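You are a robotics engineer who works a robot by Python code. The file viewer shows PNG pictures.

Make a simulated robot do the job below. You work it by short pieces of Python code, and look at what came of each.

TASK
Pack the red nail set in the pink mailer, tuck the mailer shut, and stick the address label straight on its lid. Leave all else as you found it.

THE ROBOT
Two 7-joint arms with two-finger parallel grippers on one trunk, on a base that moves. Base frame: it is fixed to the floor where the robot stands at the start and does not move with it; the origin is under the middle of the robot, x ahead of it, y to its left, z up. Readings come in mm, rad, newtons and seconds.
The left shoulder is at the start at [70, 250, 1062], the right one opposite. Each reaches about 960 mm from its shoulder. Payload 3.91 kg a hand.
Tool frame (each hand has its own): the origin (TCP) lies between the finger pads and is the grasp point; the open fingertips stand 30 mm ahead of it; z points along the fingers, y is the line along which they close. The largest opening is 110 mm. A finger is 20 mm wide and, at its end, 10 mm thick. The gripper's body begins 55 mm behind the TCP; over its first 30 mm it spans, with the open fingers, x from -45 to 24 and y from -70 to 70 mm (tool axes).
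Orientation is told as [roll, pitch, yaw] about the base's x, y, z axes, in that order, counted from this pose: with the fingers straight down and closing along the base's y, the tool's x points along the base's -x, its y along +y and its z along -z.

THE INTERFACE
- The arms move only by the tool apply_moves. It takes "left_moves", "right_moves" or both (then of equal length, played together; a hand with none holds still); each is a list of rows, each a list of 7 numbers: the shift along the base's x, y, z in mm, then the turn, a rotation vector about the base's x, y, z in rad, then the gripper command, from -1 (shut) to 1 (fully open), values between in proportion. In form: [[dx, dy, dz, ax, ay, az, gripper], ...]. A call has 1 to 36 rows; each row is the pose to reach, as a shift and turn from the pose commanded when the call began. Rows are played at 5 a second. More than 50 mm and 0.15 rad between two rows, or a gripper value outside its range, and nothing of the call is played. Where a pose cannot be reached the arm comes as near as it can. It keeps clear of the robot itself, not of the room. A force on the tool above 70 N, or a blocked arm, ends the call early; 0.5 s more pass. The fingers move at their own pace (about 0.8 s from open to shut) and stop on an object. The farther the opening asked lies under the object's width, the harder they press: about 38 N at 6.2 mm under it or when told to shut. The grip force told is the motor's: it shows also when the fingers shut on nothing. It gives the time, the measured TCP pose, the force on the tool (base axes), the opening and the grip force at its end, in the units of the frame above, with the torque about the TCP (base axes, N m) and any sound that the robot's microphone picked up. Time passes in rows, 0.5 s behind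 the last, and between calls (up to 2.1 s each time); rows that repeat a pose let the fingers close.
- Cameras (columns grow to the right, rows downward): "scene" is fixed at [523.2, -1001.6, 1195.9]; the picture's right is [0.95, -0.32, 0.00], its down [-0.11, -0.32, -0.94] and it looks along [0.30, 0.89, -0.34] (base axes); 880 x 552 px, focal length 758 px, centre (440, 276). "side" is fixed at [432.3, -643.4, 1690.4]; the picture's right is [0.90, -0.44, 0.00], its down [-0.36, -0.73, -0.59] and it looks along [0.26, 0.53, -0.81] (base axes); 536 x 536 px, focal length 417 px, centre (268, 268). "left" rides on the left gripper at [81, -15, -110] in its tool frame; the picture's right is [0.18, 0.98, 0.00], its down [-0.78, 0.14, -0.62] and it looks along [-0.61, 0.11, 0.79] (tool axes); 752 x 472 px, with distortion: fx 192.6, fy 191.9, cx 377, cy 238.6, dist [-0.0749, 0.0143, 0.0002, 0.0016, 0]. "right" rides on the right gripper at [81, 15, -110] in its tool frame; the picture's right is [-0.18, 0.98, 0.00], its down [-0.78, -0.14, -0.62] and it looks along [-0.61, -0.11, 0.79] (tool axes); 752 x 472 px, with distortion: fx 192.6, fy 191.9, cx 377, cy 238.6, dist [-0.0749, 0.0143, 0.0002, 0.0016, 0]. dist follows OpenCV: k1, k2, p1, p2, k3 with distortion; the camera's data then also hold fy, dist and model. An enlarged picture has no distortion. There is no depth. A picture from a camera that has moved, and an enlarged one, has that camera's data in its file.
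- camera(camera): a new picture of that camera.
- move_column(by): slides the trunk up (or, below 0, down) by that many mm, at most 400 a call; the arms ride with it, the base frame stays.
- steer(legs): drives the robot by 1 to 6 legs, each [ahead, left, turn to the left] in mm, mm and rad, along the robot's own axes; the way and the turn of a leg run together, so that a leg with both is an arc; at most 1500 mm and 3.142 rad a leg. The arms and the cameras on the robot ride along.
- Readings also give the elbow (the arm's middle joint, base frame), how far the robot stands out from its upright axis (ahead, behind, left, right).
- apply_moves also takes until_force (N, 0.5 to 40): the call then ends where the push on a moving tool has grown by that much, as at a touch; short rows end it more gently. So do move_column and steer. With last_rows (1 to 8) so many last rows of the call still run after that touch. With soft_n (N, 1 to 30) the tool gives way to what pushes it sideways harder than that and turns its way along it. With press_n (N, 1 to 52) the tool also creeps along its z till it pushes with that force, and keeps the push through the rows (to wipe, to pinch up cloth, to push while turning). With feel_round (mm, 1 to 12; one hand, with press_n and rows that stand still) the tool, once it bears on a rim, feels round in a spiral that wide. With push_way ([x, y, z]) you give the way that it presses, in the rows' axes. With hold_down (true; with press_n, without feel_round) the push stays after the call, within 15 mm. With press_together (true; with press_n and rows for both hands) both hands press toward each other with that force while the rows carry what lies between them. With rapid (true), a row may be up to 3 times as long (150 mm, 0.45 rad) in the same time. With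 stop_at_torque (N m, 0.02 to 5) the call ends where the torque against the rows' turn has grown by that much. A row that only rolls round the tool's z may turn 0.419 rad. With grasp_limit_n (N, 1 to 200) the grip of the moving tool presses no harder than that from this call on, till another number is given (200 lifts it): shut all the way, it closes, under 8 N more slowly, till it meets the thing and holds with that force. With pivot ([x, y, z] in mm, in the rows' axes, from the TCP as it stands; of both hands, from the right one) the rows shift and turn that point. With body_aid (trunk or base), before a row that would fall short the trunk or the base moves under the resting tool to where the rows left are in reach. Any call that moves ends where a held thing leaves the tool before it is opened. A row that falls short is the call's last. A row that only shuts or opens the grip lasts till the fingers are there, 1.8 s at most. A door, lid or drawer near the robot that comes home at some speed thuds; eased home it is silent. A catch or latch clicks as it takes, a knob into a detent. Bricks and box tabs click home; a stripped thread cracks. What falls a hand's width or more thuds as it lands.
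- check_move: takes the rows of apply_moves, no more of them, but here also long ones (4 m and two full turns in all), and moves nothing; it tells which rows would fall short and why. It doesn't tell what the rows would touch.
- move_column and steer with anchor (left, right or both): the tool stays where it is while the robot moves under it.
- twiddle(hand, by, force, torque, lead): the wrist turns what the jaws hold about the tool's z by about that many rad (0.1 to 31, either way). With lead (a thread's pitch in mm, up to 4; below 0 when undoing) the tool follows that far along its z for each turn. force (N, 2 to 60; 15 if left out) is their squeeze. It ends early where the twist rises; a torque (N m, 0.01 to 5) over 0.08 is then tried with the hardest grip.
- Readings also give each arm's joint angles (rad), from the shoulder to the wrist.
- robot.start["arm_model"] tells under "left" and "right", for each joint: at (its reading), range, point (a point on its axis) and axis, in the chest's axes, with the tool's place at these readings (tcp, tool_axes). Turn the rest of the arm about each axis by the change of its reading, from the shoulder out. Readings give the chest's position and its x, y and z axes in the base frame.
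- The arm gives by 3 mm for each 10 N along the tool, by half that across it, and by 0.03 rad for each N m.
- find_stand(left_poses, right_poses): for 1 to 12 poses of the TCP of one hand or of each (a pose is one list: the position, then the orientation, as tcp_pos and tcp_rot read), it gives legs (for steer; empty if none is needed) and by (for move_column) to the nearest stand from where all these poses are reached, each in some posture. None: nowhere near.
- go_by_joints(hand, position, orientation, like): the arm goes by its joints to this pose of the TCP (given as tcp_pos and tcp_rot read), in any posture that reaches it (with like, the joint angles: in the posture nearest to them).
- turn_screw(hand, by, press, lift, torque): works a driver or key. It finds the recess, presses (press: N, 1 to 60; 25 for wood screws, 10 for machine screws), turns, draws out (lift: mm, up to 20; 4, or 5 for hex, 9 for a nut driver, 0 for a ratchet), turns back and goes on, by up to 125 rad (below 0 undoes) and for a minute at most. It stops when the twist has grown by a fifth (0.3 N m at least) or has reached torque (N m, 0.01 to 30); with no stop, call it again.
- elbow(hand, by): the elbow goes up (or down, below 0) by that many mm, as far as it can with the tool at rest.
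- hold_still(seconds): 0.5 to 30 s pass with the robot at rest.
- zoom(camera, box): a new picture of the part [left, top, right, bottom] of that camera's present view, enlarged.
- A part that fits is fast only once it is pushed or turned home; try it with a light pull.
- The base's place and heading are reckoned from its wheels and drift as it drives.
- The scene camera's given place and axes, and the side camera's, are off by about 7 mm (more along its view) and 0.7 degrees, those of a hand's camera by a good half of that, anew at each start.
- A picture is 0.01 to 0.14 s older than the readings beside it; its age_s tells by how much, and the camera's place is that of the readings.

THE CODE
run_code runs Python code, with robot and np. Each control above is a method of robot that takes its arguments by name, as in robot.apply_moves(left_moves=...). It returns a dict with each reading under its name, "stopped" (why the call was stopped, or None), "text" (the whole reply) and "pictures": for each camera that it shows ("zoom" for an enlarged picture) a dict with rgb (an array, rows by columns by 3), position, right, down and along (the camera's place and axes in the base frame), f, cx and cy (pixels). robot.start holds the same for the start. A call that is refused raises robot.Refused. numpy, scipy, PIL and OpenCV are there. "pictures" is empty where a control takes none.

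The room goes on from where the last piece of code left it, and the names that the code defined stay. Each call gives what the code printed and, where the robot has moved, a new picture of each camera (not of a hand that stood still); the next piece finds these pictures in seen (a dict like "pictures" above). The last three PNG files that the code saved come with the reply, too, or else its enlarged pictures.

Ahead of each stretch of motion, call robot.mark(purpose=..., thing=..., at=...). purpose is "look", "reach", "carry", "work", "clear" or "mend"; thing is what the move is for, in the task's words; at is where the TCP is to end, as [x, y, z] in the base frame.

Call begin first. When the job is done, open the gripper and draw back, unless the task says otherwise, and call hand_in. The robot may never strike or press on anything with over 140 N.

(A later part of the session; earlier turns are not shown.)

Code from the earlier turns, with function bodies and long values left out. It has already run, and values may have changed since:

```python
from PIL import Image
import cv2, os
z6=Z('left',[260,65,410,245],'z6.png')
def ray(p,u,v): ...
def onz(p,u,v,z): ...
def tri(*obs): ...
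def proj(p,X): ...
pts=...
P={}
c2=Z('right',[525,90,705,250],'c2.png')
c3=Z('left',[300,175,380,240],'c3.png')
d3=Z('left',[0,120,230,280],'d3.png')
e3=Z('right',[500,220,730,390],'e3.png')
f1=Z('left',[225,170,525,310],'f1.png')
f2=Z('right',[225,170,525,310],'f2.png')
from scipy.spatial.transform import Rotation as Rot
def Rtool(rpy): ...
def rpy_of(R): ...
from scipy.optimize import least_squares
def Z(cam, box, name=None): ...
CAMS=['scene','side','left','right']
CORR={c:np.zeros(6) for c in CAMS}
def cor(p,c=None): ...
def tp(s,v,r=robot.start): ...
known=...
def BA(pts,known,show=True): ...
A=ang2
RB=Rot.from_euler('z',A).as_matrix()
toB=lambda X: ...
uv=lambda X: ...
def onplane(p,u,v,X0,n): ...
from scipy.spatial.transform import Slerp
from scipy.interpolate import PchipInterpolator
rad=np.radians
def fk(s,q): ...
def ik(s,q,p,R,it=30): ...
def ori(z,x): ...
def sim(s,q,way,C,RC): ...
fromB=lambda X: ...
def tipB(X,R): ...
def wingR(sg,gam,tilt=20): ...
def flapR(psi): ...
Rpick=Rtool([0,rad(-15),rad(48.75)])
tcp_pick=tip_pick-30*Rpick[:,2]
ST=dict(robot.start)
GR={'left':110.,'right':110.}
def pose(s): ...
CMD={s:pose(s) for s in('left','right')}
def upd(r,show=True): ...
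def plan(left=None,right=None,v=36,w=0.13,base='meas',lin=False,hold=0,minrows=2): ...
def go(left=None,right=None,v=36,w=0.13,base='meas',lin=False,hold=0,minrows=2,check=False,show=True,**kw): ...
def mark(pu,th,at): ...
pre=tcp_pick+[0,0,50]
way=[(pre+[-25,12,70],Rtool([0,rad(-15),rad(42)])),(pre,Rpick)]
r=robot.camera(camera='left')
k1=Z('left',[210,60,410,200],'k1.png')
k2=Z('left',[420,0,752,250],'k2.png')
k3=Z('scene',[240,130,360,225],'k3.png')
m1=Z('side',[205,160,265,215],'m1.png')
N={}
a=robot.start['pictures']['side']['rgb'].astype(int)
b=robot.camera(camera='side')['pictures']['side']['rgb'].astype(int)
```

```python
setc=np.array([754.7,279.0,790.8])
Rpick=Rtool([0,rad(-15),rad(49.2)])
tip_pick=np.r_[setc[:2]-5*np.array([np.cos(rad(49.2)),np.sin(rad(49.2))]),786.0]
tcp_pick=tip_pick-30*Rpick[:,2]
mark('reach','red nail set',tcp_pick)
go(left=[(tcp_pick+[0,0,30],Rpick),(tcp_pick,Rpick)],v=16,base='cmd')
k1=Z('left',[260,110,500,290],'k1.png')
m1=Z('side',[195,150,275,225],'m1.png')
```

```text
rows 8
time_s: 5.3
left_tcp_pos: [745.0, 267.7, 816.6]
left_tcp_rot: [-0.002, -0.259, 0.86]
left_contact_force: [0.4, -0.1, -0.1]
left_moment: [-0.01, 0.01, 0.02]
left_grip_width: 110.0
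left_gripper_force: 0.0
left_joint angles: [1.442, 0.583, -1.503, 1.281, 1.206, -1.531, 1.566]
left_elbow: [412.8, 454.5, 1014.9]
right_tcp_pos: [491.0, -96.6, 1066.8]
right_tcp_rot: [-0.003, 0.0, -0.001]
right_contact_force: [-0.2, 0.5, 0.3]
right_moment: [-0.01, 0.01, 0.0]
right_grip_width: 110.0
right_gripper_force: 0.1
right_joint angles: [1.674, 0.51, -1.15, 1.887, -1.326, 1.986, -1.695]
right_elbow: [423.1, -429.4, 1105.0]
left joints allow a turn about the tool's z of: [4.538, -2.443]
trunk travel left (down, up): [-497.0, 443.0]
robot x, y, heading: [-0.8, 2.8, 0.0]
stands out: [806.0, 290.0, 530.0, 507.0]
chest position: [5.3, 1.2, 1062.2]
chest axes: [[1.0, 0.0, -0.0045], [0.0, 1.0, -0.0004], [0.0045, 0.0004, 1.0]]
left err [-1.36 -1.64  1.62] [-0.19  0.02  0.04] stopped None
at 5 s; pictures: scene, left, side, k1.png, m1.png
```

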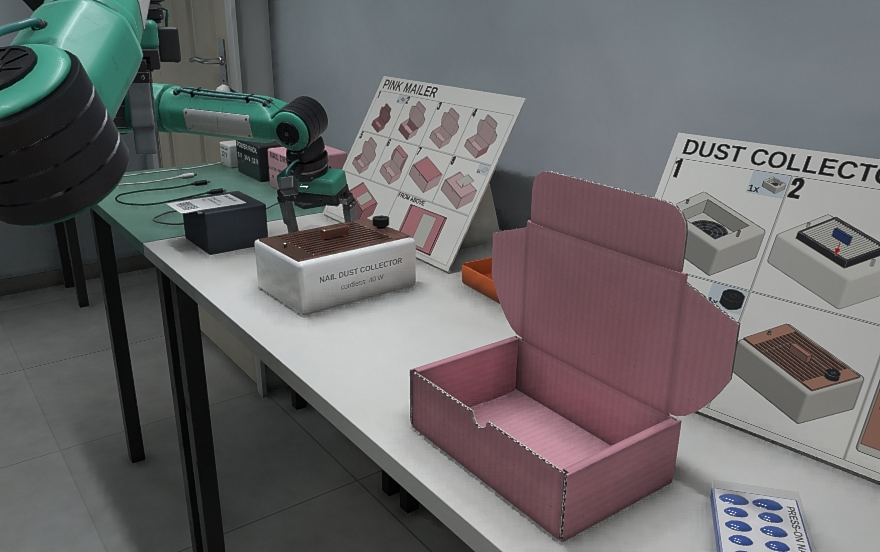

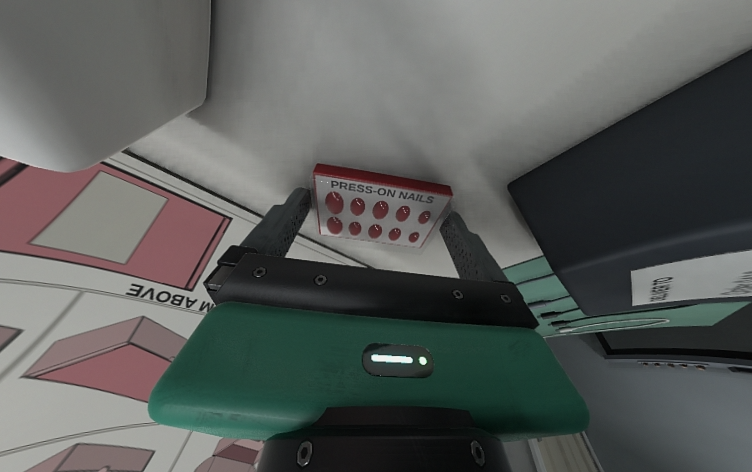

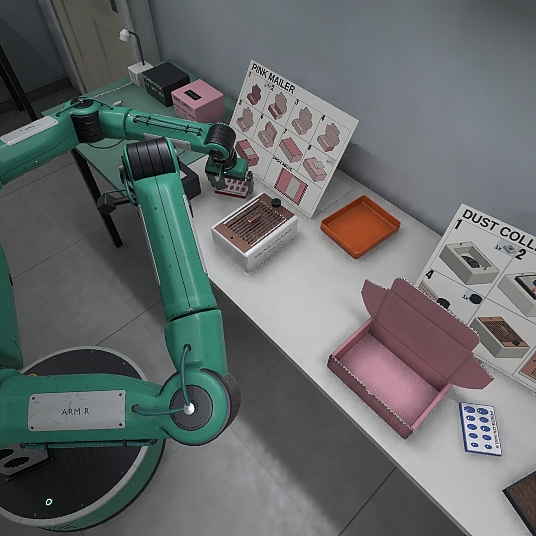

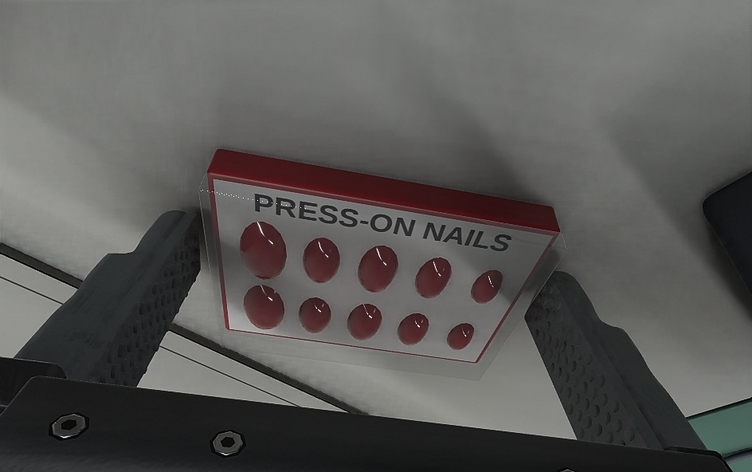

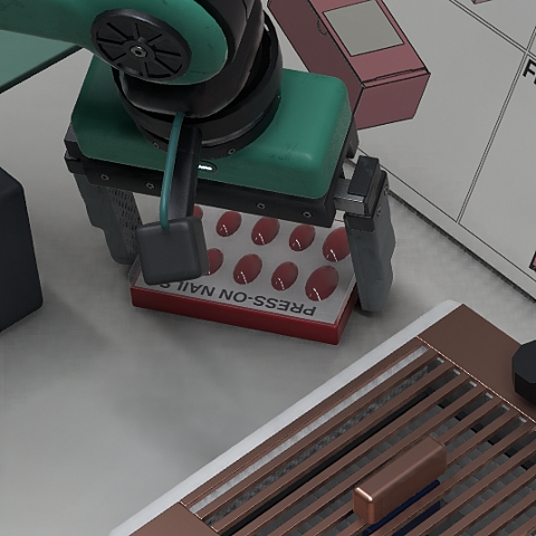

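```python
def grip(left=None,right=None,n=1,**kw):
    out={}
    for s,g in(('left',left),('right',right)):
        if g is not None: out[s+'_moves']=[[0,0,0,0,0,0,g/55-1]]*n;GR[s]=g
    return upd(robot.apply_moves(**out,**kw),False)
def brief():
    for s in('left','right'): print(s,'tcp',ST[s+'_tcp_pos'],'rot',ST[s+'_tcp_rot'],'F',ST[s+'_contact_force'],'M',ST[s+'_moment'],'w',ST[s+'_grip_width'],'gf',ST[s+'_gripper_force'],'\n   q',ST[s+'_joint angles'],'elbow',ST[s+'_elbow'])
r=grip(left=0,grasp_limit_n=16);brief();print(r['stopped'])
if 93<ST['left_grip_width']<101:
    carry=np.array([600,170,955.])
    mark('carry','red nail set',carry)
    go(left=[(tcp_pick+[-8,-4,105],Rtool([0,rad(-15),rad(42)])),(carry,Rtool([0,rad(-15),0]))],base='cmd')
```

```text
left tcp [745.3, 267.6, 816.8] rot [0.002, -0.264, 0.859] F [-0.5, 0.7, 0.7] M [-0.01, -0.07, 0.05] w 99.1 gf 14.1 
   q [1.442, 0.579, -1.503, 1.279, 1.203, -1.532, 1.567] elbow [412.0, 449.3, 1017.0]
right tcp [491.1, -96.6, 1066.7] rot [-0.003, 0.0, -0.001] F [-0.4, 0.9, 0.7] M [-0.01, -0.02, 0.01] w 110.0 gf 0.0 
   q [1.672, 0.51, -1.15, 1.887, -1.326, 1.986, -1.695] elbow [423.1, -429.4, 1105.0]
None
rows 10
time_s: 9.0
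left_tcp_pos: [598.1, 170.1, 956.9]
left_tcp_rot: [0.0, -0.264, 0.005]
left_contact_force: [0.3, -0.2, -0.4]
left_moment: [0.02, 0.0, -0.03]
left_grip_width: 99.1
left_gripper_force: 13.7
left_joint angles: [1.593, 0.714, -1.391, 1.88, 1.401, -1.644, 1.148]
left_elbow: [386.4, 495.7, 1076.3]
right_tcp_pos: [491.7, -97.8, 1067.1]
right_tcp_rot: [-0.003, 0.0, -0.001]
right_contact_force: [-0.4, -0.6, -0.1]
right_moment: [-0.01, 0.02, 0.02]
right_grip_width: 110.0
right_gripper_force: 0.0
right_joint angles: [1.669, 0.513, -1.152, 1.888, -1.33, 1.983, -1.696]
right_elbow: [425.5, -433.6, 1107.5]
left joints allow a turn about the tool's z of: [4.014, -1.92]
trunk travel left (down, up): [-497.0, 443.0]
robot x, y, heading: [-0.8, 2.8, 0.0]
stands out: [626.0, 290.0, 572.0, 508.0]
chest position: [4.1, 0.9, 1063.3]
chest axes: [[1.0, 0.0001, -0.0042], [-0.0001, 1.0, -0.0003], [0.0042, 0.0003, 1.0]]
left err [-1.9  0.1  1.9] [ 0.   -0.13  0.29] stopped None
at 9 s; pictures: scene, left, side
```

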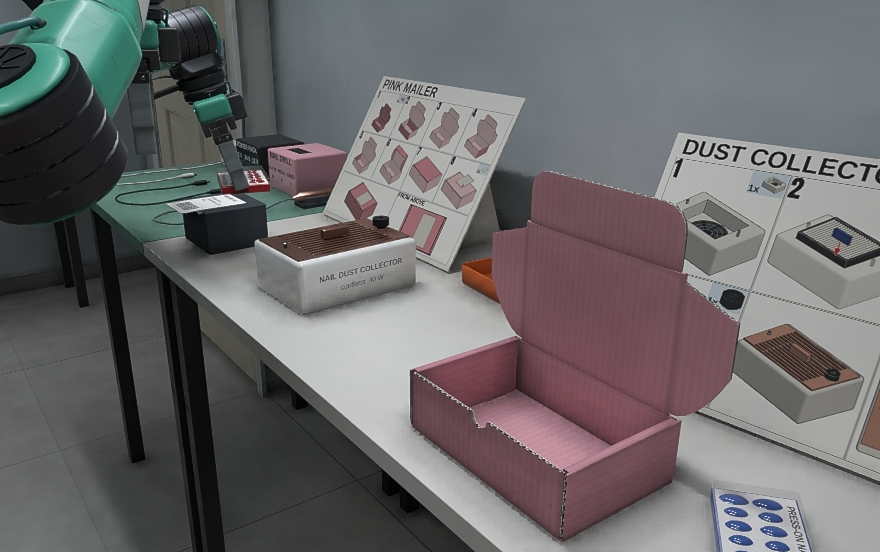

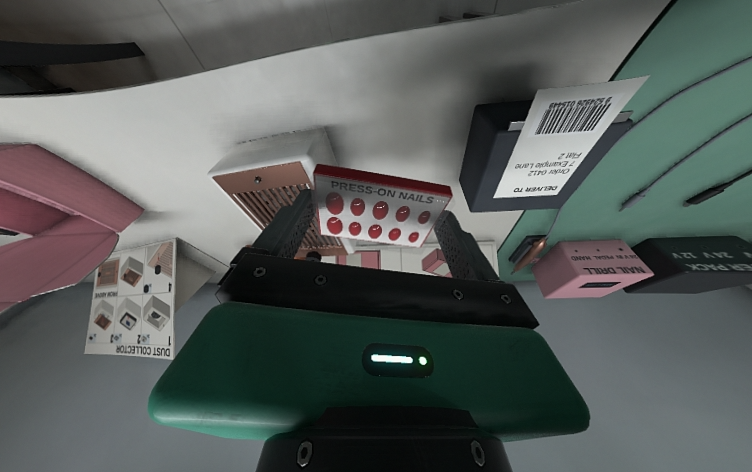

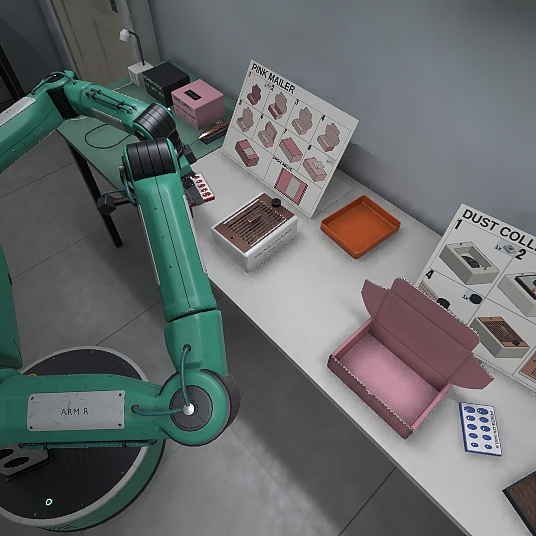

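```python
n1=Z('left',[450,60,670,210],'n1.png')
n2=Z('left',[0,110,340,310],'n2.png')
n3=Z('scene',[180,85,290,200],'n3.png')
STn=dict(ST)
d=(RB@[35,-505,0])[:2]-np.array(ST['robot x, y, heading'][:2])
leg=Rot.from_euler('z',-A/2).as_matrix()[:2,:2]@d/np.sinc(A/2/np.pi)
print(d,leg)
mark('carry','red nail set',RB@[35+599,-505+167,957])
r=upd(robot.steer(legs=[[float(leg[0]),float(leg[1]),float(A)]]))
CMD={s:pose(s) for s in('left','right')}
```

```text
[ 181.29 -475.74] [ 109.71 -499.05]
time_s: 12.3
left_tcp_pos: [697.4, -131.0, 957.6]
left_tcp_rot: [0.001, -0.264, 0.296]
left_contact_force: [-0.9, -0.6, 0.3]
left_moment: [0.0, -0.01, 0.01]
left_grip_width: 99.1
left_gripper_force: 14.2
left_joint angles: [1.595, 0.714, -1.391, 1.88, 1.4, -1.644, 1.148]
left_elbow: [397.3, 123.4, 1075.5]
right_tcp_pos: [671.3, -417.2, 1066.3]
right_tcp_rot: [-0.002, 0.002, 0.288]
right_contact_force: [0.4, -0.6, 0.4]
right_moment: [0.02, 0.03, 0.01]
right_grip_width: 110.0
right_gripper_force: 0.0
right_joint angles: [1.669, 0.513, -1.152, 1.89, -1.33, 1.983, -1.696]
right_elbow: [699.9, -755.4, 1108.7]
trunk travel left (down, up): [-499.0, 441.0]
robot x, y, heading: [171.9, -468.0, 0.288]
stands out: [627.0, 290.0, 571.0, 509.0]
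chest position: [176.0, -462.4, 1063.7]
chest axes: [[0.9585, 0.2849, -0.0043], [-0.2849, 0.9585, 0.0], [0.0041, 0.0012, 1.0]]
at 12 s; pictures: scene, right, left, side, n1.png, n2.png, n3.png
```

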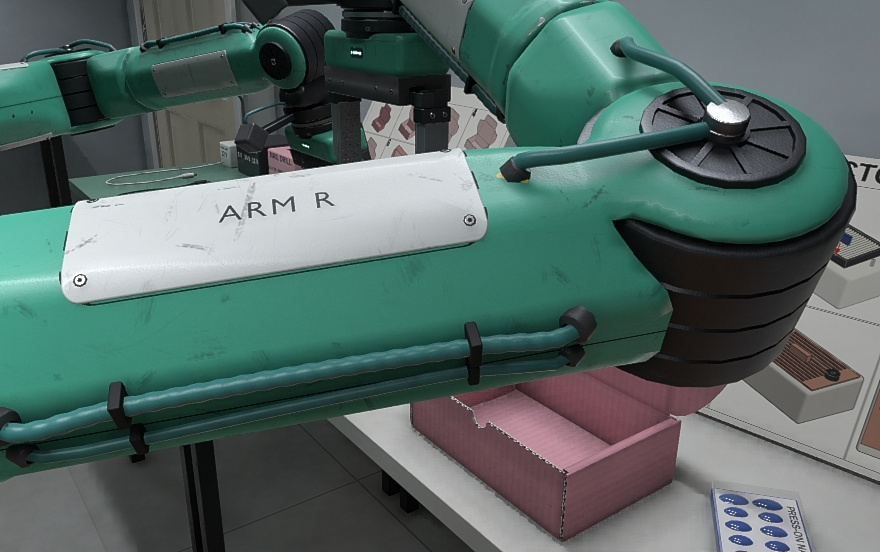

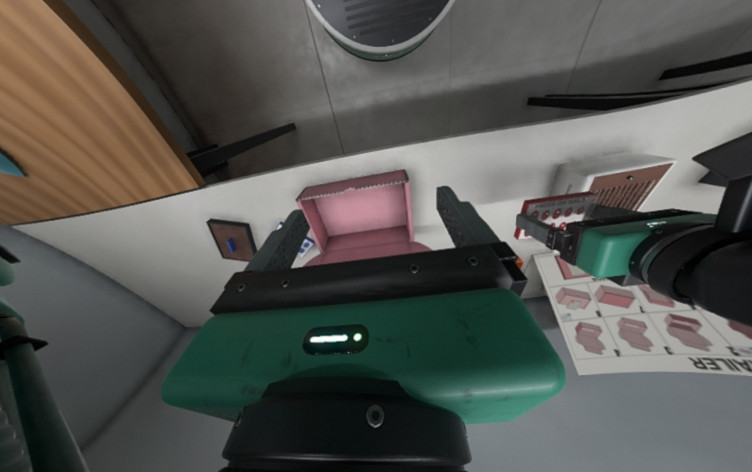

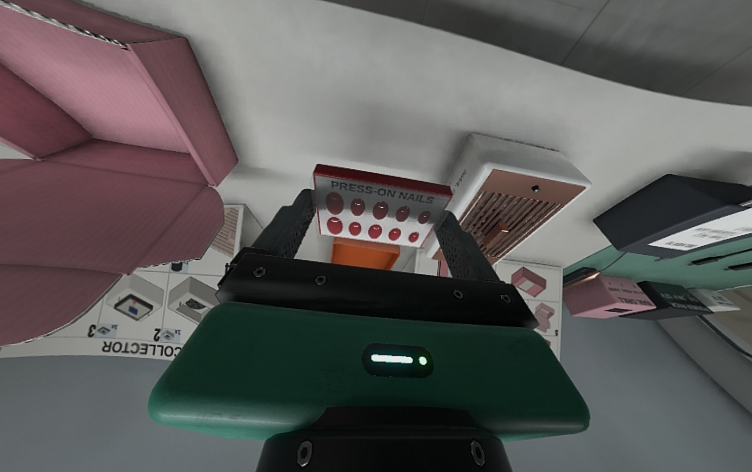

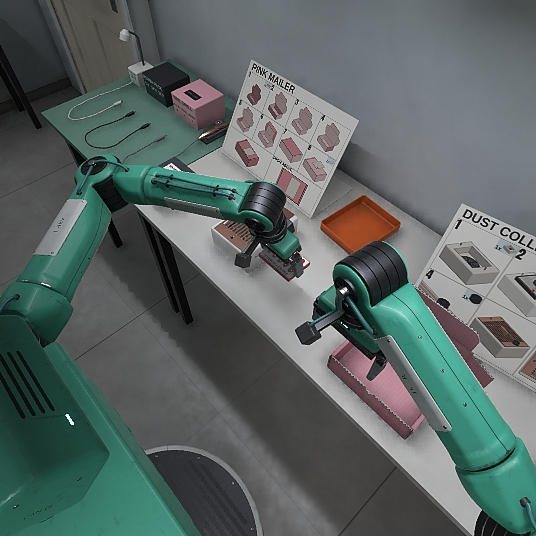

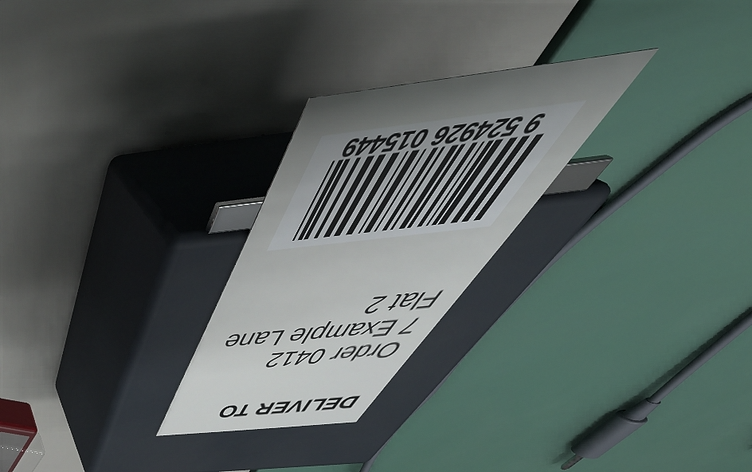

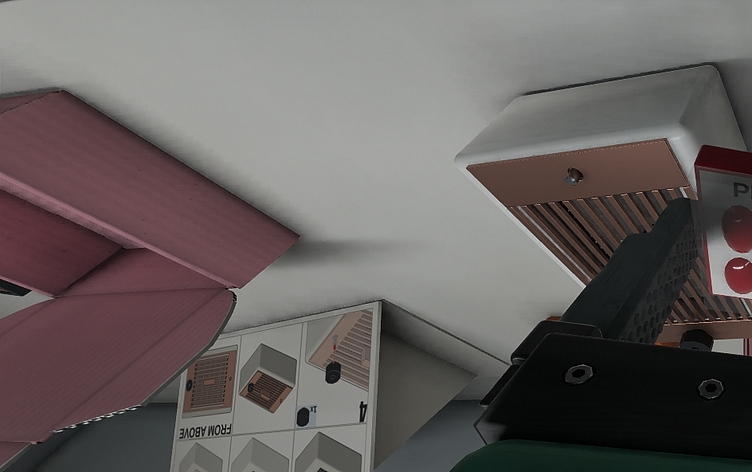

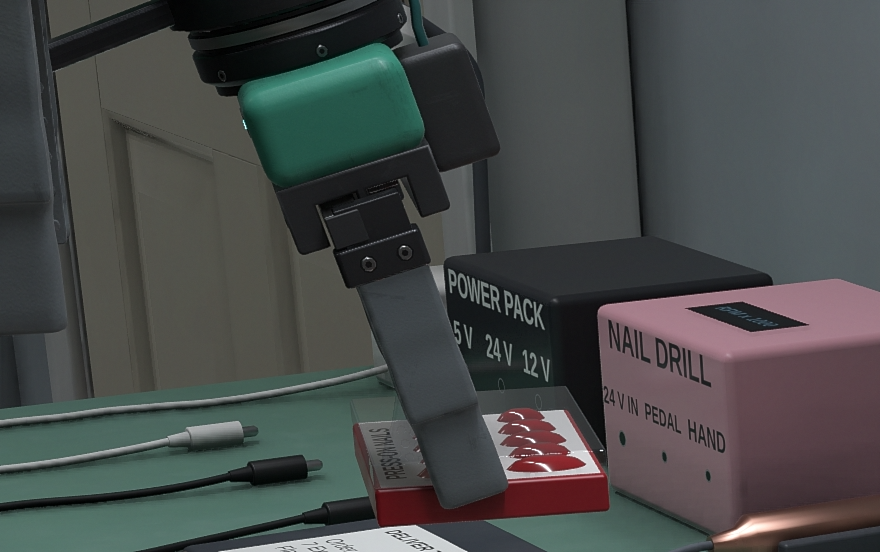

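```python
o1=Z('right',[280,160,440,270],'o1.png')
o2=Z('left',[20,20,260,290],'o2.png')
o3=Z('left',[430,120,730,280],'o3.png')
STo=dict(ST)
for n,p in(('o1',o1),('o2',o2),('o3',o3)):
    for k in P:
        q=proj(cor(p),P[k])
        if 0<q[0]<752 and 0<q[1]<472: print(n,k,q)
```

```text
o1 FLtop [560.23 106.12]
o1 FLbot [545.37  58.52]
o1 BLtop [584.16 356.  ]
o1 FRtop [ 82.63 186.58]
o1 FRbot [131.12 132.1 ]
o1 BRtop [196.81 408.85]
o1 notchL [338.3  146.28]
o1 notchR [291.45 153.55]
o1 floorBL [557.65 289.2 ]
o1 wingL2 [690.   421.61]
o2 FLtop [283.59  43.54]
o2 FLbot [386.83  30.38]
o2 BLtop [457.32 293.94]
o2 BRtop [140.01 246.78]
o2 lidL [291.99 443.23]
o2 wingLtip [427.59 414.13]
o2 wingLroot [306.37 431.77]
o2 floorBL [485.3  248.61]
o2 wingL2 [469.16 354.45]
o3 dcFL [380.13 201.29]
o3 dcFR [135.02 165.54]
o3 dcBL [139.2  396.36]
o3 knob [ 79.24 399.77]
o3 labBR [553.5  345.05]
o3 labBL [650.49 359.3 ]
o3 nFL [422.64 321.97]
o3 nFR [278.4  345.31]
o3 nBR [258.86 381.72]
o3 nBL [385.44 365.2 ]
o3 bdBL [324.47 402.39]
o3 h1 [526.85 453.53]
o3 h2 [493.33 449.25]
o3 h3 [459.18 445.05]
at 12 s; pictures: o1.png, o2.png, o3.png
```

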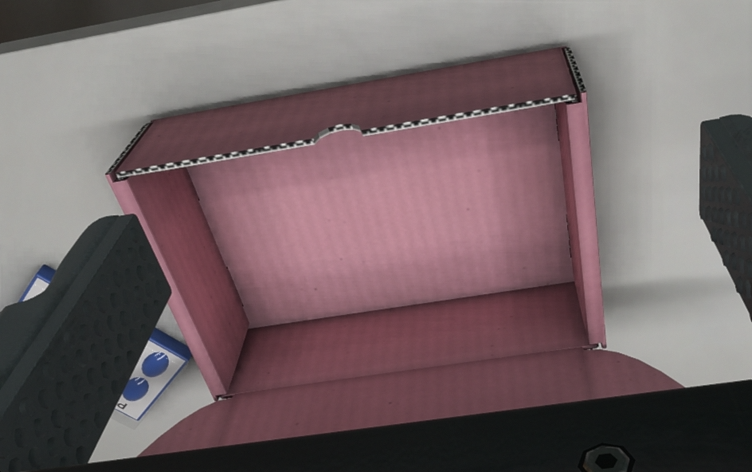

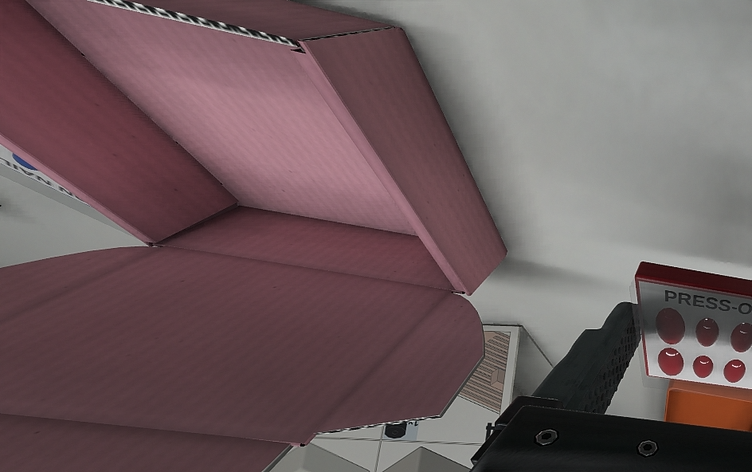

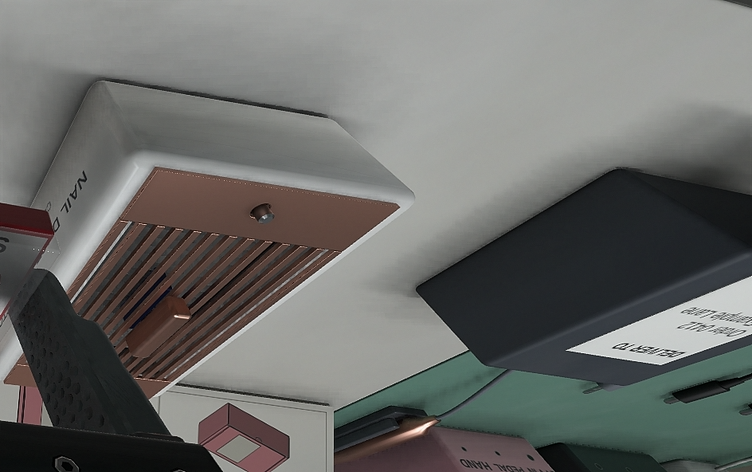

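```python
o4=Z('right',[500,140,700,260],'o4.png')
o5=Z('side',[270,240,420,390],'o5.png')
o6=Z('scene',[310,40,480,160],'o6.png')
for s,p,w in(('right',o5,110),('right',o6,110),('left',o5,99.1)):
  for v in ([5.5,-w/2-13.4,-48],[-5.5,-w/2-13.4,-48],[0,-w/2-7,30]): print(s,v,proj(cor(p),tp(s,v,ST)))
```

```text
right [5.5, -68.4, -48] [382.94 419.74]
right [-5.5, -68.4, -48] [399.79 403.14]
right [0, -62.0, 30] [344.18 473.75]
right [5.5, -68.4, -48] [537.81 340.16]
right [-5.5, -68.4, -48] [595.96 334.54]
right [0, -62.0, 30] [546.9  810.71]
left [5.5, -62.949999999999996, -48] [76.81 72.49]
left [-5.5, -62.949999999999996, -48] [90.07 59.58]
left [0, -56.55, 30] [ 93.7 115.4]
at 12 s; pictures: o4.png, o5.png, o6.png
```

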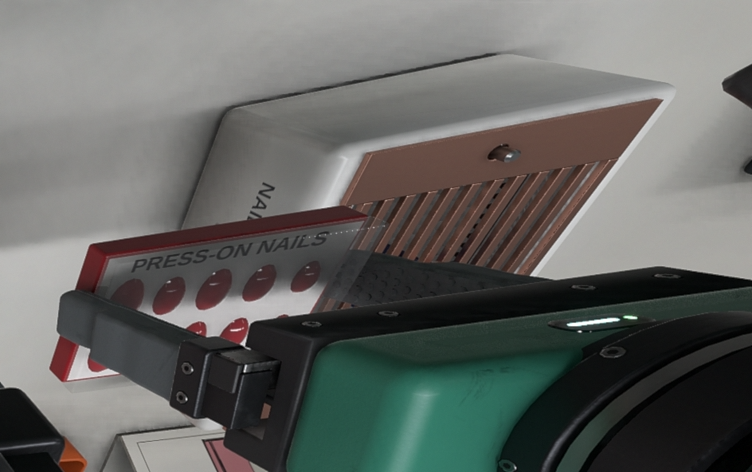

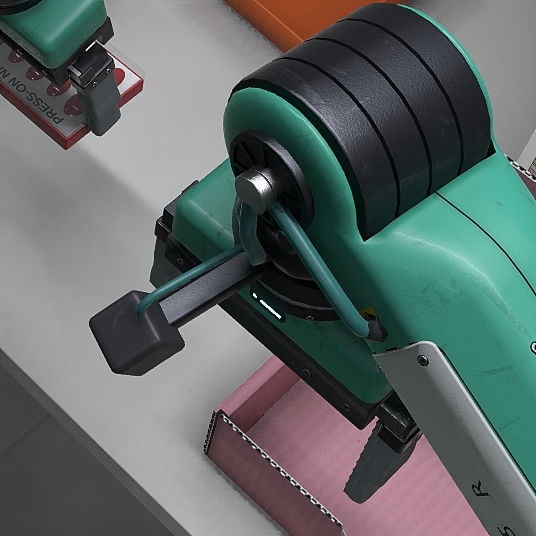

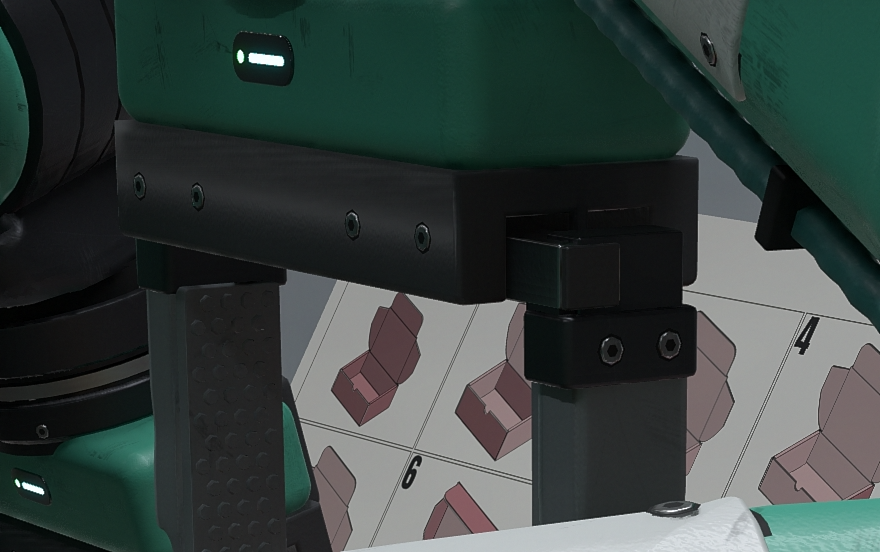

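```python
for p in [c3,d3,f1,z6,c2,e3,f2,k2,n1,n2]: p['old']=True
DR=np.zeros(3);DC=np.array([700.,-400,0])
def drift(X,D=None):
    D=DR if D is None else D
    return Rot.from_euler('z',D[2]).as_matrix()@(np.array(X)-DC)+DC+[D[0],D[1],0]
def cor(p,c=None,D=None):
    c=CORR[p['cam']] if c is None else c;D=DR if D is None else D
    R=np.array([p['right'],p['down'],p['along']]).T
    U,_,Vt=np.linalg.svd(R);R=U@Vt
    R2=R@Rot.from_rotvec(c[:3]).as_matrix();pos=np.array(p['position'])+R@c[3:]
    if p.get('old') or p['cam'] in('scene','side'):
        pos=drift(pos,D);R2=Rot.from_euler('z',D[2]).as_matrix()@R2
    q=dict(p);q['position']=pos;q['right'],q['down'],q['along']=R2.T
    return q
add={'FLtop':[(o1,585,93),(o2,301,41)],'FLbot':[(o1,568,47),(o2,402,27),(n2,63,89)],'BLtop':[(o1,606,347),(o2,471,293),(n2,241,288)],'FRtop':[(o1,107,174)],'FRbot':[(o1,150,121)],'BRtop':[(o1,216,399),(o2,149,245)],
'notchL':[(o1,362,133)],'notchR':[(o1,315,141)],'floorBL':[(o1,574,282)],'lidL':[(o2,305,445)],'wingLtip':[(o2,442,416)],'wingL2':[(o2,483,354)],
'dcFL':[(o3,400,205),(o4,663,99),(n2,666,138)],'dcFR':[(o3,156,168),(o4,367,153),(n2,466,166)],'labBR':[(o3,566,350),(n1,156,436),(k2,271,246)],'labBL':[(o3,660,365),(n1,358,422),(k2,342,394)],'labFR':[(n1,308,98)],'labFL':[(n1,658,48)]}
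for k,v in add.items(): pts[k]=pts[k]+v
known=[k+(0,) for k in known]
w=99.1
known+=[(n3,369,264,tp('left',[5.5,-w/2-13.4,-48],STn),.7,0),(n3,405,253,tp('left',[-5.5,-w/2-13.4,-48],STn),.7,0),(n3,477,501,tp('left',[0,-w/2-8,30],STn),.7,0),
(o6,611,350,tp('right',[5.5,-68.4,-48],STo),.7,1),(o6,669,344,tp('right',[-5.5,-68.4,-48],STo),.7,1),(o5,370,495,tp('right',[0,-63,30],STo),1.2,1),(o5,110,127,tp('left',[0,-w/2-8,30],STo),1.2,1),
(o4,187,368,tp('left',[5.5,-w/2-13.4,-48],STo),.7,1),(o4,181,398,tp('left',[-5.5,-w/2-13.4,-48],STo),.7,1)]
def BA(pts,known,show=True):
    global DR
    keys=list(pts);ix={k:i for i,k in enumerate(keys)}
    X0=np.array([tri(*[(cor(p),u,v) for p,u,v in pts[k]])[0] for k in keys])
    def res(x):
        C={c:x[6*i:6*i+6] for i,c in enumerate(CAMS)};D=x[24:27];X=x[27:].reshape(-1,3);r=[];cache={}
        def g(p):
            if id(p) not in cache: cache[id(p)]=cor(p,C[p['cam']],D)
            return cache[id(p)]
        for k,Xk in zip(keys,X):
            for p,u,v in pts[k]:
                q=g(p);dep=(Xk-q['position'])@q['along']
                r+=list((proj(q,Xk)-[u,v])*dep/q['f']/0.5)
        for p,u,v,Xk,s,ep in known:
            if ep==0: Xk=drift(Xk,D)
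            q=g(p);dep=(Xk-q['position'])@q['along']
            r+=list((proj(q,Xk)-[u,v])*dep/q['f']/s)
        for c in CAMS:
            s=1 if c in('scene','side') else .6
            r+=list(C[c][:3]/(0.01*s))+list(C[c][3:]/(np.array([6,6,9])*s))
        for a,b in [('FLtop','FRtop'),('BLtop','BRtop'),('FLtop','BLtop'),('labFL','labBR'),('labFR','labBL'),('dcFL','dcBR'),('dcFR','dcBL')]:
            r.append((X[ix[a],2]-X[ix[b],2])/0.6)
        return np.array(r)
    x0=np.concatenate([CORR[c] for c in CAMS]+[DR,X0.ravel()])
    s=least_squares(res,x0,x_scale='jac')
    for i,c in enumerate(CAMS): CORR[c]=s.x[6*i:6*i+6];print(c,np.degrees(CORR[c][:3]),CORR[c][3:])
    DR=s.x[24:27];print('drift',DR[:2],np.degrees(DR[2]),'cost',s.cost,len(s.fun))
    for k in keys:
        P[k],e=tri(*[(cor(p),u,v) for p,u,v in pts[k]])
        if show: print(k,P[k],e)
BA(pts,known)
for p,u,v,X,s,ep in known:
    q=cor(p);X=drift(X) if ep==0 else X;print(p['cam'],(proj(q,X)-[u,v])*((X-q['position'])@q['along'])/q['f'])
A=np.arctan2(*((P['FLtop']+P['BLtop']-P['FRtop']-P['BRtop'])[[1,0]]))-np.pi/2
RB=Rot.from_euler('z',A).as_matrix();OB=(P['BLtop']+P['BRtop'])/2;OB[2]=0
print(np.degrees(A),OB)
for k in list(P)[:25]: print(k,toB(P[k]))
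```

```text
scene [-0.32  0.56 -0.38] [ 4.    3.16 -2.72]
side [ 0.07 -0.26 -0.59] [-0.54  0.7  -0.13]
left [-0.57 -0.11  0.23] [-0.61  0.02  4.17]
right [ 0.11 -0.09 -0.5 ] [ 9.4  4.5 -0.2]
drift [-9.98  8.27] -0.38363935726443193 cost 117.27577063660375 311
FLtop [ 710.04 -349.41  845.98] [0.4, 0.3, 0.2, 0.5]
FLbot [ 711.07 -349.8   781.77] [0.3, 0.2, 0.3, 0.2, 0.2]
BLtop [ 844.13 -308.3   845.49] [0.4, 0.8, 0.2, 1.0, 1.3]
FRtop [ 773.2 -558.1  845.6] [0.2, 0.4, 0.2]
FRbot [ 774.1  -557.57  782.1 ] [0.4, 0.3, 0.2]
BRtop [ 907.21 -517.19  846.22] [0.4, 0.4, 0.5, 0.3]
lidL [ 846.2  -319.7   980.23] [0.4, 0.1, 0.4]
lidR [ 902.84 -506.4   980.26] [0.2, 0.2]
wingLtip [ 830.54 -268.59  954.37] [0.5, 0.3, 0.6]
wingRtip [ 918.15 -557.42  954.5 ] [0.1, 0.1]
wingLroot [ 846.28 -318.35  972.5 ] [0.5, 0.5]
wingRroot [ 903.21 -507.33  972.8 ] [0.2, 0.2]
notchL [ 739.72 -442.88  845.24] [0.1, 0.1, 0.1]
notchR [ 745.98 -463.55  844.77] [0.1, 0.1, 0.1]
floorBL [ 842.78 -318.4   786.25] [1.3, 0.7, 0.7]
wingL2 [ 829.48 -269.64  905.78] [0.5, 0.3, 0.3]
dcFL [614.02  93.11 858.12] [0.9, 0.3, 0.3, 0.6, 1.3, 0.4]
dcFR [653.13 -20.27 858.2 ] [0.8, 1.1, 0.4, 0.5, 0.6, 1.8, 0.1]
dcBR [830.22  41.37 859.62] [0.2, 0.6, 0.5]
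dcBL [792.04 155.2  858.92] [0.1, 0.1]
knob [799.96  94.46 875.41] [0.3, 0.4, 0.4]
labFL [487.79 360.78 854.73] [0.2, 0.2, 0.4, 0.5]
labFR [510.51 288.49 854.47] [0.2, 0.4, 0.6, 0.7]
labBR [619.46 322.55 856.17] [0.2, 0.2, 0.1, 0.8, 0.6, 0.3]
labBL [596.66 395.68 856.07] [0.5, 0.2, 0.3, 1.0, 0.6, 0.1]
nFL [663.73 360.2  791.75] [0.6, 0.8, 0.3]
nFR [737.88 295.08 792.83] [0.5, 0.3, 0.5]
nBR [783.45 346.02 792.11] [0.3, 0.3, 0.1]
nBL [709.49 411.53 792.05] [0.1, 0.1, 0.1]
bdTL [ 920.95  510.68 1045.57] [0.2, 0.1, 0.3]
bdTR [1043.14  111.95 1045.79] [0.2, 0.2]
bdBL [780.72 467.37 783.95] [0.9, 1.8, 1.1]
bdBR [902.13  70.41 784.8 ] [0.6, 0.6]
h1 [715.35 721.11 810.49] [0.0, 0.0]
h2 [728.82 677.63 810.22] [0.0, 0.0]
h3 [742.03 631.62 810.93] [0.5, 0.6, 0.7]
left [ 0.05 -0.07]
left [0.23 0.33]
left [-2.2  -0.39]
left [-2.48 -0.26]
right [ 0.45 -2.18]
right [ 1.43 -1.45]
right [-1.89 -1.01]
right [-1.89 -0.53]
scene [-0.9  -0.39]
scene [1.   0.42]
side [ 1.16 -0.83]
scene [0.27 0.21]
scene [0.38 0.06]
scene [ 0.21 -0.27]
scene [-0.36  0.79]
scene [-0.37  0.89]
side [ 0.79 -2.35]
side [ 0.48 -0.62]
right [1.12 0.88]
right [1.18 0.55]
16.822069268080377 [ 875.67 -412.75    0.  ]
FLtop [-140.22  108.56  845.98]
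FLbot [-139.34  107.89  781.77]
BLtop [  0.03 109.1  845.49]
FRtop [-140.15 -109.48  845.6 ]
FRbot [-139.14 -109.23  782.1 ]
BRtop [  -0.03 -109.1   846.22]
lidL [ -1.28  97.59 980.23]
lidR [ -1.1  -97.51 980.26]
wingLtip [ -1.49 151.05 954.37]
wingRtip [  -1.21 -150.78  954.5 ]
wingLroot [ -0.81  98.86 972.5 ]
wingRroot [ -1.01 -98.5  972.8 ]
notchL [-138.86   10.5   845.24]
notchR [-138.84  -11.1   844.77]
floorBL [ -4.19  99.83 786.25]
wingL2 [ -2.8  150.35 905.78]
dcFL [-104.06  559.93  858.12]
dcFR [-99.43 440.09 858.2 ]
dcBR [ 87.92 447.84 859.62]
dcBL [ 84.31 567.84 858.92]
knob [ 74.31 507.41 875.41]
labFL [-147.42  852.68  854.73]
labFR [-146.6   776.91  854.47]
labBR [-32.45 777.98 856.17]
labBL [-33.12 854.58 856.07]
at 12 s; pictures: none, as the robot has not moved
```

```python
from matplotlib.path import Path as MPath
```

```text
Traceback (most recent call last):
  File "code23", line 2, in <module>
    from matplotlib.path import Path as MPath
ModuleNotFoundError: No module named 'matplotlib'
at 12 s; pictures: none, as the robot has not moved
```

```python
ZT=781.5;ZH=844.0;UH=-1.7;LL=134.5;VW=98.0;FL=58.0
def polypts(poly,st=3.):
    poly=np.array(poly,np.float32);lo=poly.min(0);hi=poly.max(0);o=[]
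    for x in np.arange(lo[0],hi[0]+.01,st):
        for y in np.arange(lo[1],hi[1]+.01,st):
            if cv2.pointPolygonTest(poly,(float(x),float(y)),False)>=0:o.append((x,y))
    for a,b in zip(poly,np.roll(poly,-1,0)):
        n=int(np.linalg.norm(b-a)/1.5)+1;o+=[a+(b-a)*i/n for i in range(n)]
    return np.array(o,float)
WINGP=[(0,5),(7,4.5),(19,11.5),(31.5,25),(42,41.5),(52.5,62),(52.5,110.5),(0,129)]
FLAPP=[(-92.5,0),(-92.5,35),(-90.5,44),(-86,51),(-77,56.5),(-67,58),(67,58),(77,56.5),(86,51),(90.5,44),(92.5,35),(92.5,0)]
LIDP=[(-VW,0),(-VW,LL),(VW,LL),(VW,0)]
WP,FP,LP=polypts(WINGP),polypts(FLAPP),polypts(LIDP,4)
def lidax(th): th=rad(th);return np.array([-np.cos(th),0,np.sin(th)]),np.array([-np.sin(th),0,-np.cos(th)])
EV=np.array([0,1.,0])
def mailer(th,psi,phL,phR,outline=False):
    a,w=lidax(th);H=np.array([UH,0,ZH]);o={}
    wp,fp,lp=(np.array(WINGP),np.array(FLAPP),np.array(LIDP)) if outline else (WP,FP,LP)
    o['lid']=H+np.outer(lp[:,0],EV)+np.outer(lp[:,1],a)
    o['flap']=H+LL*a+np.outer(fp[:,0],EV)+np.outer(fp[:,1],np.cos(rad(psi))*a+np.sin(rad(psi))*w)
    for n,sg,ph in(('wL',1,phL),('wR',-1,phR)):
        o[n]=H+sg*VW*EV+np.outer(wp[:,1],a)+np.outer(wp[:,0],sg*np.cos(rad(ph))*EV+np.sin(rad(ph))*w)
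    if outline: o['tray']=np.array([[0,109,845.5],[-140,109,845.5],[-140,-109,845.5],[0,-109,845.5]])
    else: o['tray']=TRAY
    return o
TRAY=np.array([[u,v,z] for z in np.r_[np.arange(ZT,845,8),845.5] for u in np.arange(-140,.1,4) for v in(-109,-101,101,109)]+[[u,v,z] for z in np.r_[np.arange(ZT,845,8),845.2] for v in np.arange(-108,109,4) for u in(-140,-137,-3,0)])
def gboxes(s,g):
    cy=-15 if s=='left' else 15;B={}
    for n,sg in(('+',1),('-',-1)):
        B['tip'+n]=([-10,min(sg*g/2,sg*(g/2+10)),0],[10,max(sg*g/2,sg*(g/2+10)),30])
        B['fin'+n]=([-11.5,min(sg*g/2,sg*(g/2+15)),-55],[11.5,max(sg*g/2,sg*(g/2+15)),1])
    B['rail']=([-22,-70,-78],[22,70,-55]);B['green']=([-25,-60,-105],[25,60,-75]);B['dark']=([-46,-22,-95],[-22,22,-57])
    B['fl']=([-38,-38,-145],[38,38,-100]);B['wrist']=([-55,-55,-240],[55,55,-145]);B['cam']=([65,cy-20,-145],[112,cy+20,-98]);B['camarm']=([30,cy-10,-145],[80,cy+10,-110])
    return B
def clr(s,p,R,g,M):
    out=[]
    for n,X in M.items():
        Y=(X-p)@R;best=(1e9,'')
        for bn,(lo,hi) in gboxes(s,g).items():
            q=np.maximum(np.array(lo)-Y,Y-np.array(hi));d=(np.linalg.norm(np.maximum(q,0),axis=1)+np.minimum(q.max(1),0)).min()
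            if d<best[0]:best=(d,bn)
        out.append('%s %.1f %s'%(n,best[0],best[1]))
    return ' | '.join(out)
def gpts(s,p,R,g):
    o=[]
    for lo,hi in gboxes(s,g).values():
        ax=[np.linspace(l,h,max(2,int((h-l)/10)+1)) for l,h in zip(lo,hi)];o.append(np.array(np.meshgrid(*ax)).reshape(3,-1).T)
    return np.vstack(o)@R.T+p
def inB(p,R): return toB(p),RB.T@R
def rowposes(out,s,base='meas'):
    p0,R0_=pose(s) if base=='meas' else CMD[s]
    return [(*inB(p0+np.array(r[:3]),Rot.from_rotvec(r[3:6]).as_matrix()@R0_),(r[6]+1)*55) for r in out[s+'_moves']]
ee=lambda a:np.array([-np.sin(rad(a)),0,np.cos(rad(a))]);mm=lambda a:np.array([np.cos(rad(a)),0,np.sin(rad(a))])
def flappose(pf,dl,gap,V=-70,extra=0):
    C=np.array([UH,V,ZH+LL]);E=C+48*ee(pf)+1.5*mm(pf);ps=pf+dl
    return (*tipB(E-10*ee(ps)-(gap/2-extra)*mm(ps),ori([0,1,0],-ee(ps))),gap)
Rin=Rtool([0,rad(-15),0])
pre=flappose(0,40,36,V=-106,extra=7.5)
Rmid=Slerp([0,1],Rot.from_matrix([pose('right')[1],pre[1]]))
wayR=[(fromB([-110,-110,1045]),Rmid(.55).as_matrix(),70),(fromB([-50,-140,1028]),Rmid(.8).as_matrix(),48),pre]
wayL=[(fromB([-84,50,935]),RB@Rin),(fromB([-84,5,885]),RB@Rin),(fromB([-84,3,824]),RB@Rin)]
out,end=plan(wayL,wayR);M=mailer(90,0,0,0)
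for (pl,Rl,gl),(pr,Rr,gr) in zip(rowposes(out,'left'),rowposes(out,'right')):
    print(pl.round(),clr('left',pl,Rl,99,M));print('     ',pr.round(),clr('right',pr,Rr,gr,dict(M,L=gpts('left',pl,Rl,99))))
go(wayL,wayR,check=True)
C=np.array(ST['chest position']);RC=np.array(ST['chest axes']).T
sim('right',ST['right_joint angles'],[(str(i),w[0],w[1]) for i,w in enumerate(wayR+[flappose(a,26,16) for a in(20,60,100,135)])]+[('wing',*tipB([0,-98,905],wingR(-1,60)@np.diag([-1,-1,1])))],C,RC)
for a in(20,60,100,120,130,140):
    w=flappose(a,26,16);print(a,clr('right',*inB(w[0],w[1]),16,dict(mailer(90,a,0,0),L=gpts('left',pl,Rl,99))),'||',clr('left',pl,Rl,99,mailer(90,a,0,0)))
```

```text
[-89. 306. 958.] lid 162.5 fin- | flap 164.5 rail | wL 118.6 fin- | wR 346.4 rail | tray 159.6 tip-
      [-195.   46. 1066.] lid 188.7 tip- | flap 172.2 dark | wL 194.5 tip+ | wR 206.8 tip- | tray 194.6 tip- | L 135.3 rail
[-88. 277. 957.] lid 137.1 fin- | flap 139.5 rail | wL 96.3 tip- | wR 318.3 rail | tray 135.1 tip-
      [-190.   29. 1065.] lid 177.2 tip- | flap 168.5 tip- | wL 192.8 tip+ | wR 191.1 tip- | tray 190.7 tip- | L 124.6 rail
[-87. 244. 956.] lid 110.3 tip- | flap 113.4 rail | wL 76.2 tip- | wR 286.4 rail | tray 109.7 tip-
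      [-183.    9. 1064.] lid 163.6 tip- | flap 154.6 tip- | wL 192.0 tip+ | wR 173.6 tip- | tray 186.2 tip- | L 113.7 rail
[-87. 213. 955.] lid 87.4 tip- | flap 92.9 rail | wL 67.5 tip- | wR 256.6 rail | tray 90.0 tip-
      [-176.  -10. 1062.] lid 150.3 tip- | flap 140.8 tip- | wL 192.5 tip+ | wR 157.3 tip- | tray 181.2 tip- | L 102.8 tip+
[-86. 184. 954.] lid 71.9 tip- | flap 80.3 rail | wL 66.8 tip- | wR 229.0 rail | tray 78.1 tip-
      [-169.  -27. 1060.] lid 137.6 tip- | flap 127.3 tip- | wL 193.9 tip+ | wR 142.6 tip- | tray 178.1 tip- | L 92.4 tip+
[-86. 157. 952.] lid 66.3 tip- | flap 69.0 dark | wL 66.3 tip- | wR 203.7 rail | tray 74.6 tip-
      [-161.  -44. 1058.] lid 125.7 tip- | flap 114.1 tip- | wL 196.2 tip+ | wR 129.4 tip- | tray 176.6 tip- | L 82.9 tip+
[-85. 132. 949.] lid 65.8 tip- | flap 56.6 dark | wL 67.6 tip- | wR 180.6 fin- | tray 74.5 tip-
      [-152.  -59. 1056.] lid 114.7 tip- | flap 101.5 tip- | wL 199.0 tip+ | wR 117.8 tip- | tray 175.5 tip- | L 74.3 tip+
[-85. 110. 947.] lid 63.8 dark | flap 53.3 dark | wL 66.1 tip+ | wR 160.0 fin- | tray 80.7 tip-
      [-143.  -73. 1054.] lid 104.9 tip- | flap 89.9 tip- | wL 202.0 tip+ | wR 107.9 tip- | tray 175.2 tip- | L 66.5 tip+
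[-84.  89. 944.] lid 61.9 dark | flap 53.0 dark | wL 65.0 dark | wR 142.1 fin- | tray 73.0 tip+
      [-134.  -85. 1051.] lid 96.4 tip- | flap 79.6 tip- | wL 205.2 tip+ | wR 99.7 tip- | tray 175.4 tip- | L 59.9 tip+
[-84.  72. 940.] lid 60.1 dark | flap 52.8 dark | wL 63.1 dark | wR 126.9 fin- | tray 64.5 tip+
      [-125.  -96. 1049.] lid 88.7 tip- | flap 70.4 tip- | wL 208.2 tip+ | wR 91.7 tip- | tray 176.0 tip- | L 54.5 tip+
[-84.  56. 937.] lid 58.4 dark | flap 52.7 dark | wL 64.0 dark | wR 114.5 fin- | tray 59.7 tip+
      [-115. -106. 1046.] lid 80.3 tip- | flap 62.6 tip- | wL 211.0 tip+ | wR 83.4 tip- | tray 173.7 tip+ | L 50.9 tip+
[-84.  43. 932.] lid 56.6 dark | flap 52.6 dark | wL 64.9 tip+ | wR 104.4 tip- | tray 55.4 tip+
      [-104. -114. 1044.] lid 73.0 tip- | flap 55.9 tip- | wL 213.3 tip+ | wR 76.4 tip- | tray 170.7 tip+ | L 49.1 tip+
[-84.  31. 925.] lid 54.2 dark | flap 52.6 dark | wL 65.3 tip+ | wR 94.8 tip- | tray 48.9 tip+
      [ -93. -123. 1040.] lid 66.6 tip- | flap 49.9 tip- | wL 215.6 tip+ | wR 70.3 tip- | tray 167.4 tip+ | L 47.8 tip+
[-84.  19. 914.] lid 52.7 dark | flap 52.6 dark | wL 67.6 tip+ | wR 86.9 tip- | tray 43.3 tip+
      [ -80. -131. 1037.] lid 61.4 tip- | flap 44.1 tip- | wL 217.6 tip+ | wR 65.2 tip- | tray 163.2 tip+ | L 47.5 tip+
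[-84.  11. 902.] lid 52.6 dark | flap 53.4 dark | wL 70.6 tip+ | wR 81.4 tip- | tray 39.8 tip+
      [ -67. -137. 1033.] lid 57.1 tip- | flap 38.8 tip- | wL 218.8 tip+ | wR 61.2 tip- | tray 159.4 tip+ | L 48.1 tip+
[-84.   6. 889.] lid 52.6 dark | flap 56.6 dark | wL 72.7 tip+ | wR 78.5 tip- | tray 38.0 tip+
      [ -54. -140. 1029.] lid 52.3 tip- | flap 33.8 tip- | wL 218.3 tip+ | wR 56.6 tip- | tray 155.8 tip+ | L 52.1 tip+
[-84.   4. 876.] lid 52.6 dark | flap 59.9 dark | wL 73.3 tip+ | wR 77.8 tip- | tray 37.1 tip+
      [ -42. -140. 1026.] lid 47.7 tip- | flap 27.7 tip- | wL 215.6 tip+ | wR 52.6 tip- | tray 152.3 tip+ | L 54.8 tip+
[-84.   4. 862.] lid 52.6 dark | flap 63.7 dark | wL 74.8 tip+ | wR 78.6 tip- | tray 35.1 fin+
      [ -30. -140. 1022.] lid 43.5 tip+ | flap 23.0 tip- | wL 212.6 tip+ | wR 46.3 tip+ | tray 148.8 tip+ | L 55.4 tip+
[-84.   3. 846.] lid 52.6 dark | flap 66.7 wrist | wL 77.1 fin+ | wR 79.9 fin- | tray 33.3 fin+
      [ -17. -139. 1017.] lid 31.4 tip+ | flap 20.5 tip- | wL 209.4 tip+ | wR 34.7 tip+ | tray 144.0 rail | L 59.9 tip+
[-84.   3. 831.] lid 52.6 dark | flap 66.7 wrist | wL 78.8 fin+ | wR 81.3 fin- | tray 33.5 fin+
      [  -7. -137. 1014.] lid 22.1 tip+ | flap 19.4 tip- | wL 206.6 tip+ | wR 26.0 tip+ | tray 136.8 rail | L 65.9 tip+
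[-84.   3. 824.] lid 52.6 dark | flap 66.7 wrist | wL 78.0 wrist | wR 81.2 wrist | tray 31.5 rail
      [  -2. -136. 1012.] lid 17.7 tip+ | flap 15.4 tip+ | wL 205.0 tip+ | wR 21.4 tip+ | tray 133.0 rail | L 69.3 tip+
rows 21
left hand would fall short: row 18, 19, 20, 21 (row 18: the arm would meet the other arm; short by 11.0 mm and 0.0 rad; another posture of the arm reaches the last pose; with body_aid the robot looks for a place from which the rows are in reach)
right hand would fall short: row 10, 11, 12, 13, 14, 15, 16, 17, 18, 19, 20, 21 (row 10: joint 7 at its end (1 is at the shoulder); short by 6.0 mm and 0.07 rad; another posture of the arm reaches the last pose; with body_aid the robot looks for a place from which the rows are in reach)
right 0 [ 1.03  1.12 -0.65  2.01 -1.44  1.07 -3.  ] 0.403 elbow [  263. -1101.   982.]
right 1 [ 0.74  0.36  0.22  1.63 -1.57  1.71 -3.  ] 1.25 elbow [ 365. -890.  801.]
right 2 [ 0.94  0.16  0.41  1.18 -1.57  2.01 -3.  ] 1.825 elbow [ 427. -817.  845.]
right 3 [ 0.88  0.1   0.39  1.3  -1.57  1.97 -3.  ] 1.878 elbow [ 418. -794.  826.]
right 4 [ 0.91  0.07  0.44  1.23 -1.54  2.01 -3.  ] 2.578 elbow [ 425. -783.  833.]
right 5 [-1.15  2.38  0.56  1.37  0.68  1.33 -1.24] 2.92 elbow [  377. -1013.  1169.]
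right 6 [-1.15  2.47  0.45  1.32  0.8   1.4  -1.92] 0.031 elbow [ 397. -987. 1177.]
right wing [ 0.95  1.1  -1.04  1.97  0.79 -0.49 -2.58] 0.0 elbow [  263. -1095.   958.]
20 lid 21.0 fin+ | flap 1.5 tip- | wL 170.0 tip+ | wR 24.8 fin+ | tray 110.3 rail | L 43.6 tip+ || lid 52.6 dark | flap 59.4 wrist | wL 78.0 wrist | wR 81.2 wrist | tray 31.5 rail
60 lid 21.0 fin+ | flap 1.5 tip- | wL 169.6 tip+ | wR 13.0 rail | tray 90.8 rail | L 30.1 tip+ || lid 52.6 dark | flap 23.5 wrist | wL 78.0 wrist | wR 81.2 wrist | tray 31.5 rail
100 lid 12.0 fin+ | flap 1.5 tip- | wL 168.8 tip+ | wR 4.5 rail | tray 72.5 rail | L 22.4 tip- || lid 52.6 dark | flap 13.8 wrist | wL 78.0 wrist | wR 81.2 wrist | tray 31.5 rail
120 lid 4.7 fin+ | flap 1.5 tip- | wL 168.3 tip+ | wR 4.5 rail | tray 74.4 rail | L 29.0 tip- || lid 52.6 dark | flap 25.0 dark | wL 78.0 wrist | wR 81.2 wrist | tray 31.5 rail
130 lid 1.2 fin+ | flap 1.5 tip- | wL 168.1 tip+ | wR 0.7 fin+ | tray 75.5 dark | L 33.7 tip- || lid 52.6 dark | flap 22.5 dark | wL 78.0 wrist | wR 81.2 wrist | tray 31.5 rail
140 lid 1.0 fin+ | flap 1.5 tip- | wL 168.0 tip+ | wR -2.6 fin+ | tray 73.0 dark | L 37.5 tip- || lid 52.6 dark | flap 26.0 dark | wL 78.0 wrist | wR 81.2 wrist | tray 31.5 rail
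at 12 s; pictures: scene, side
```

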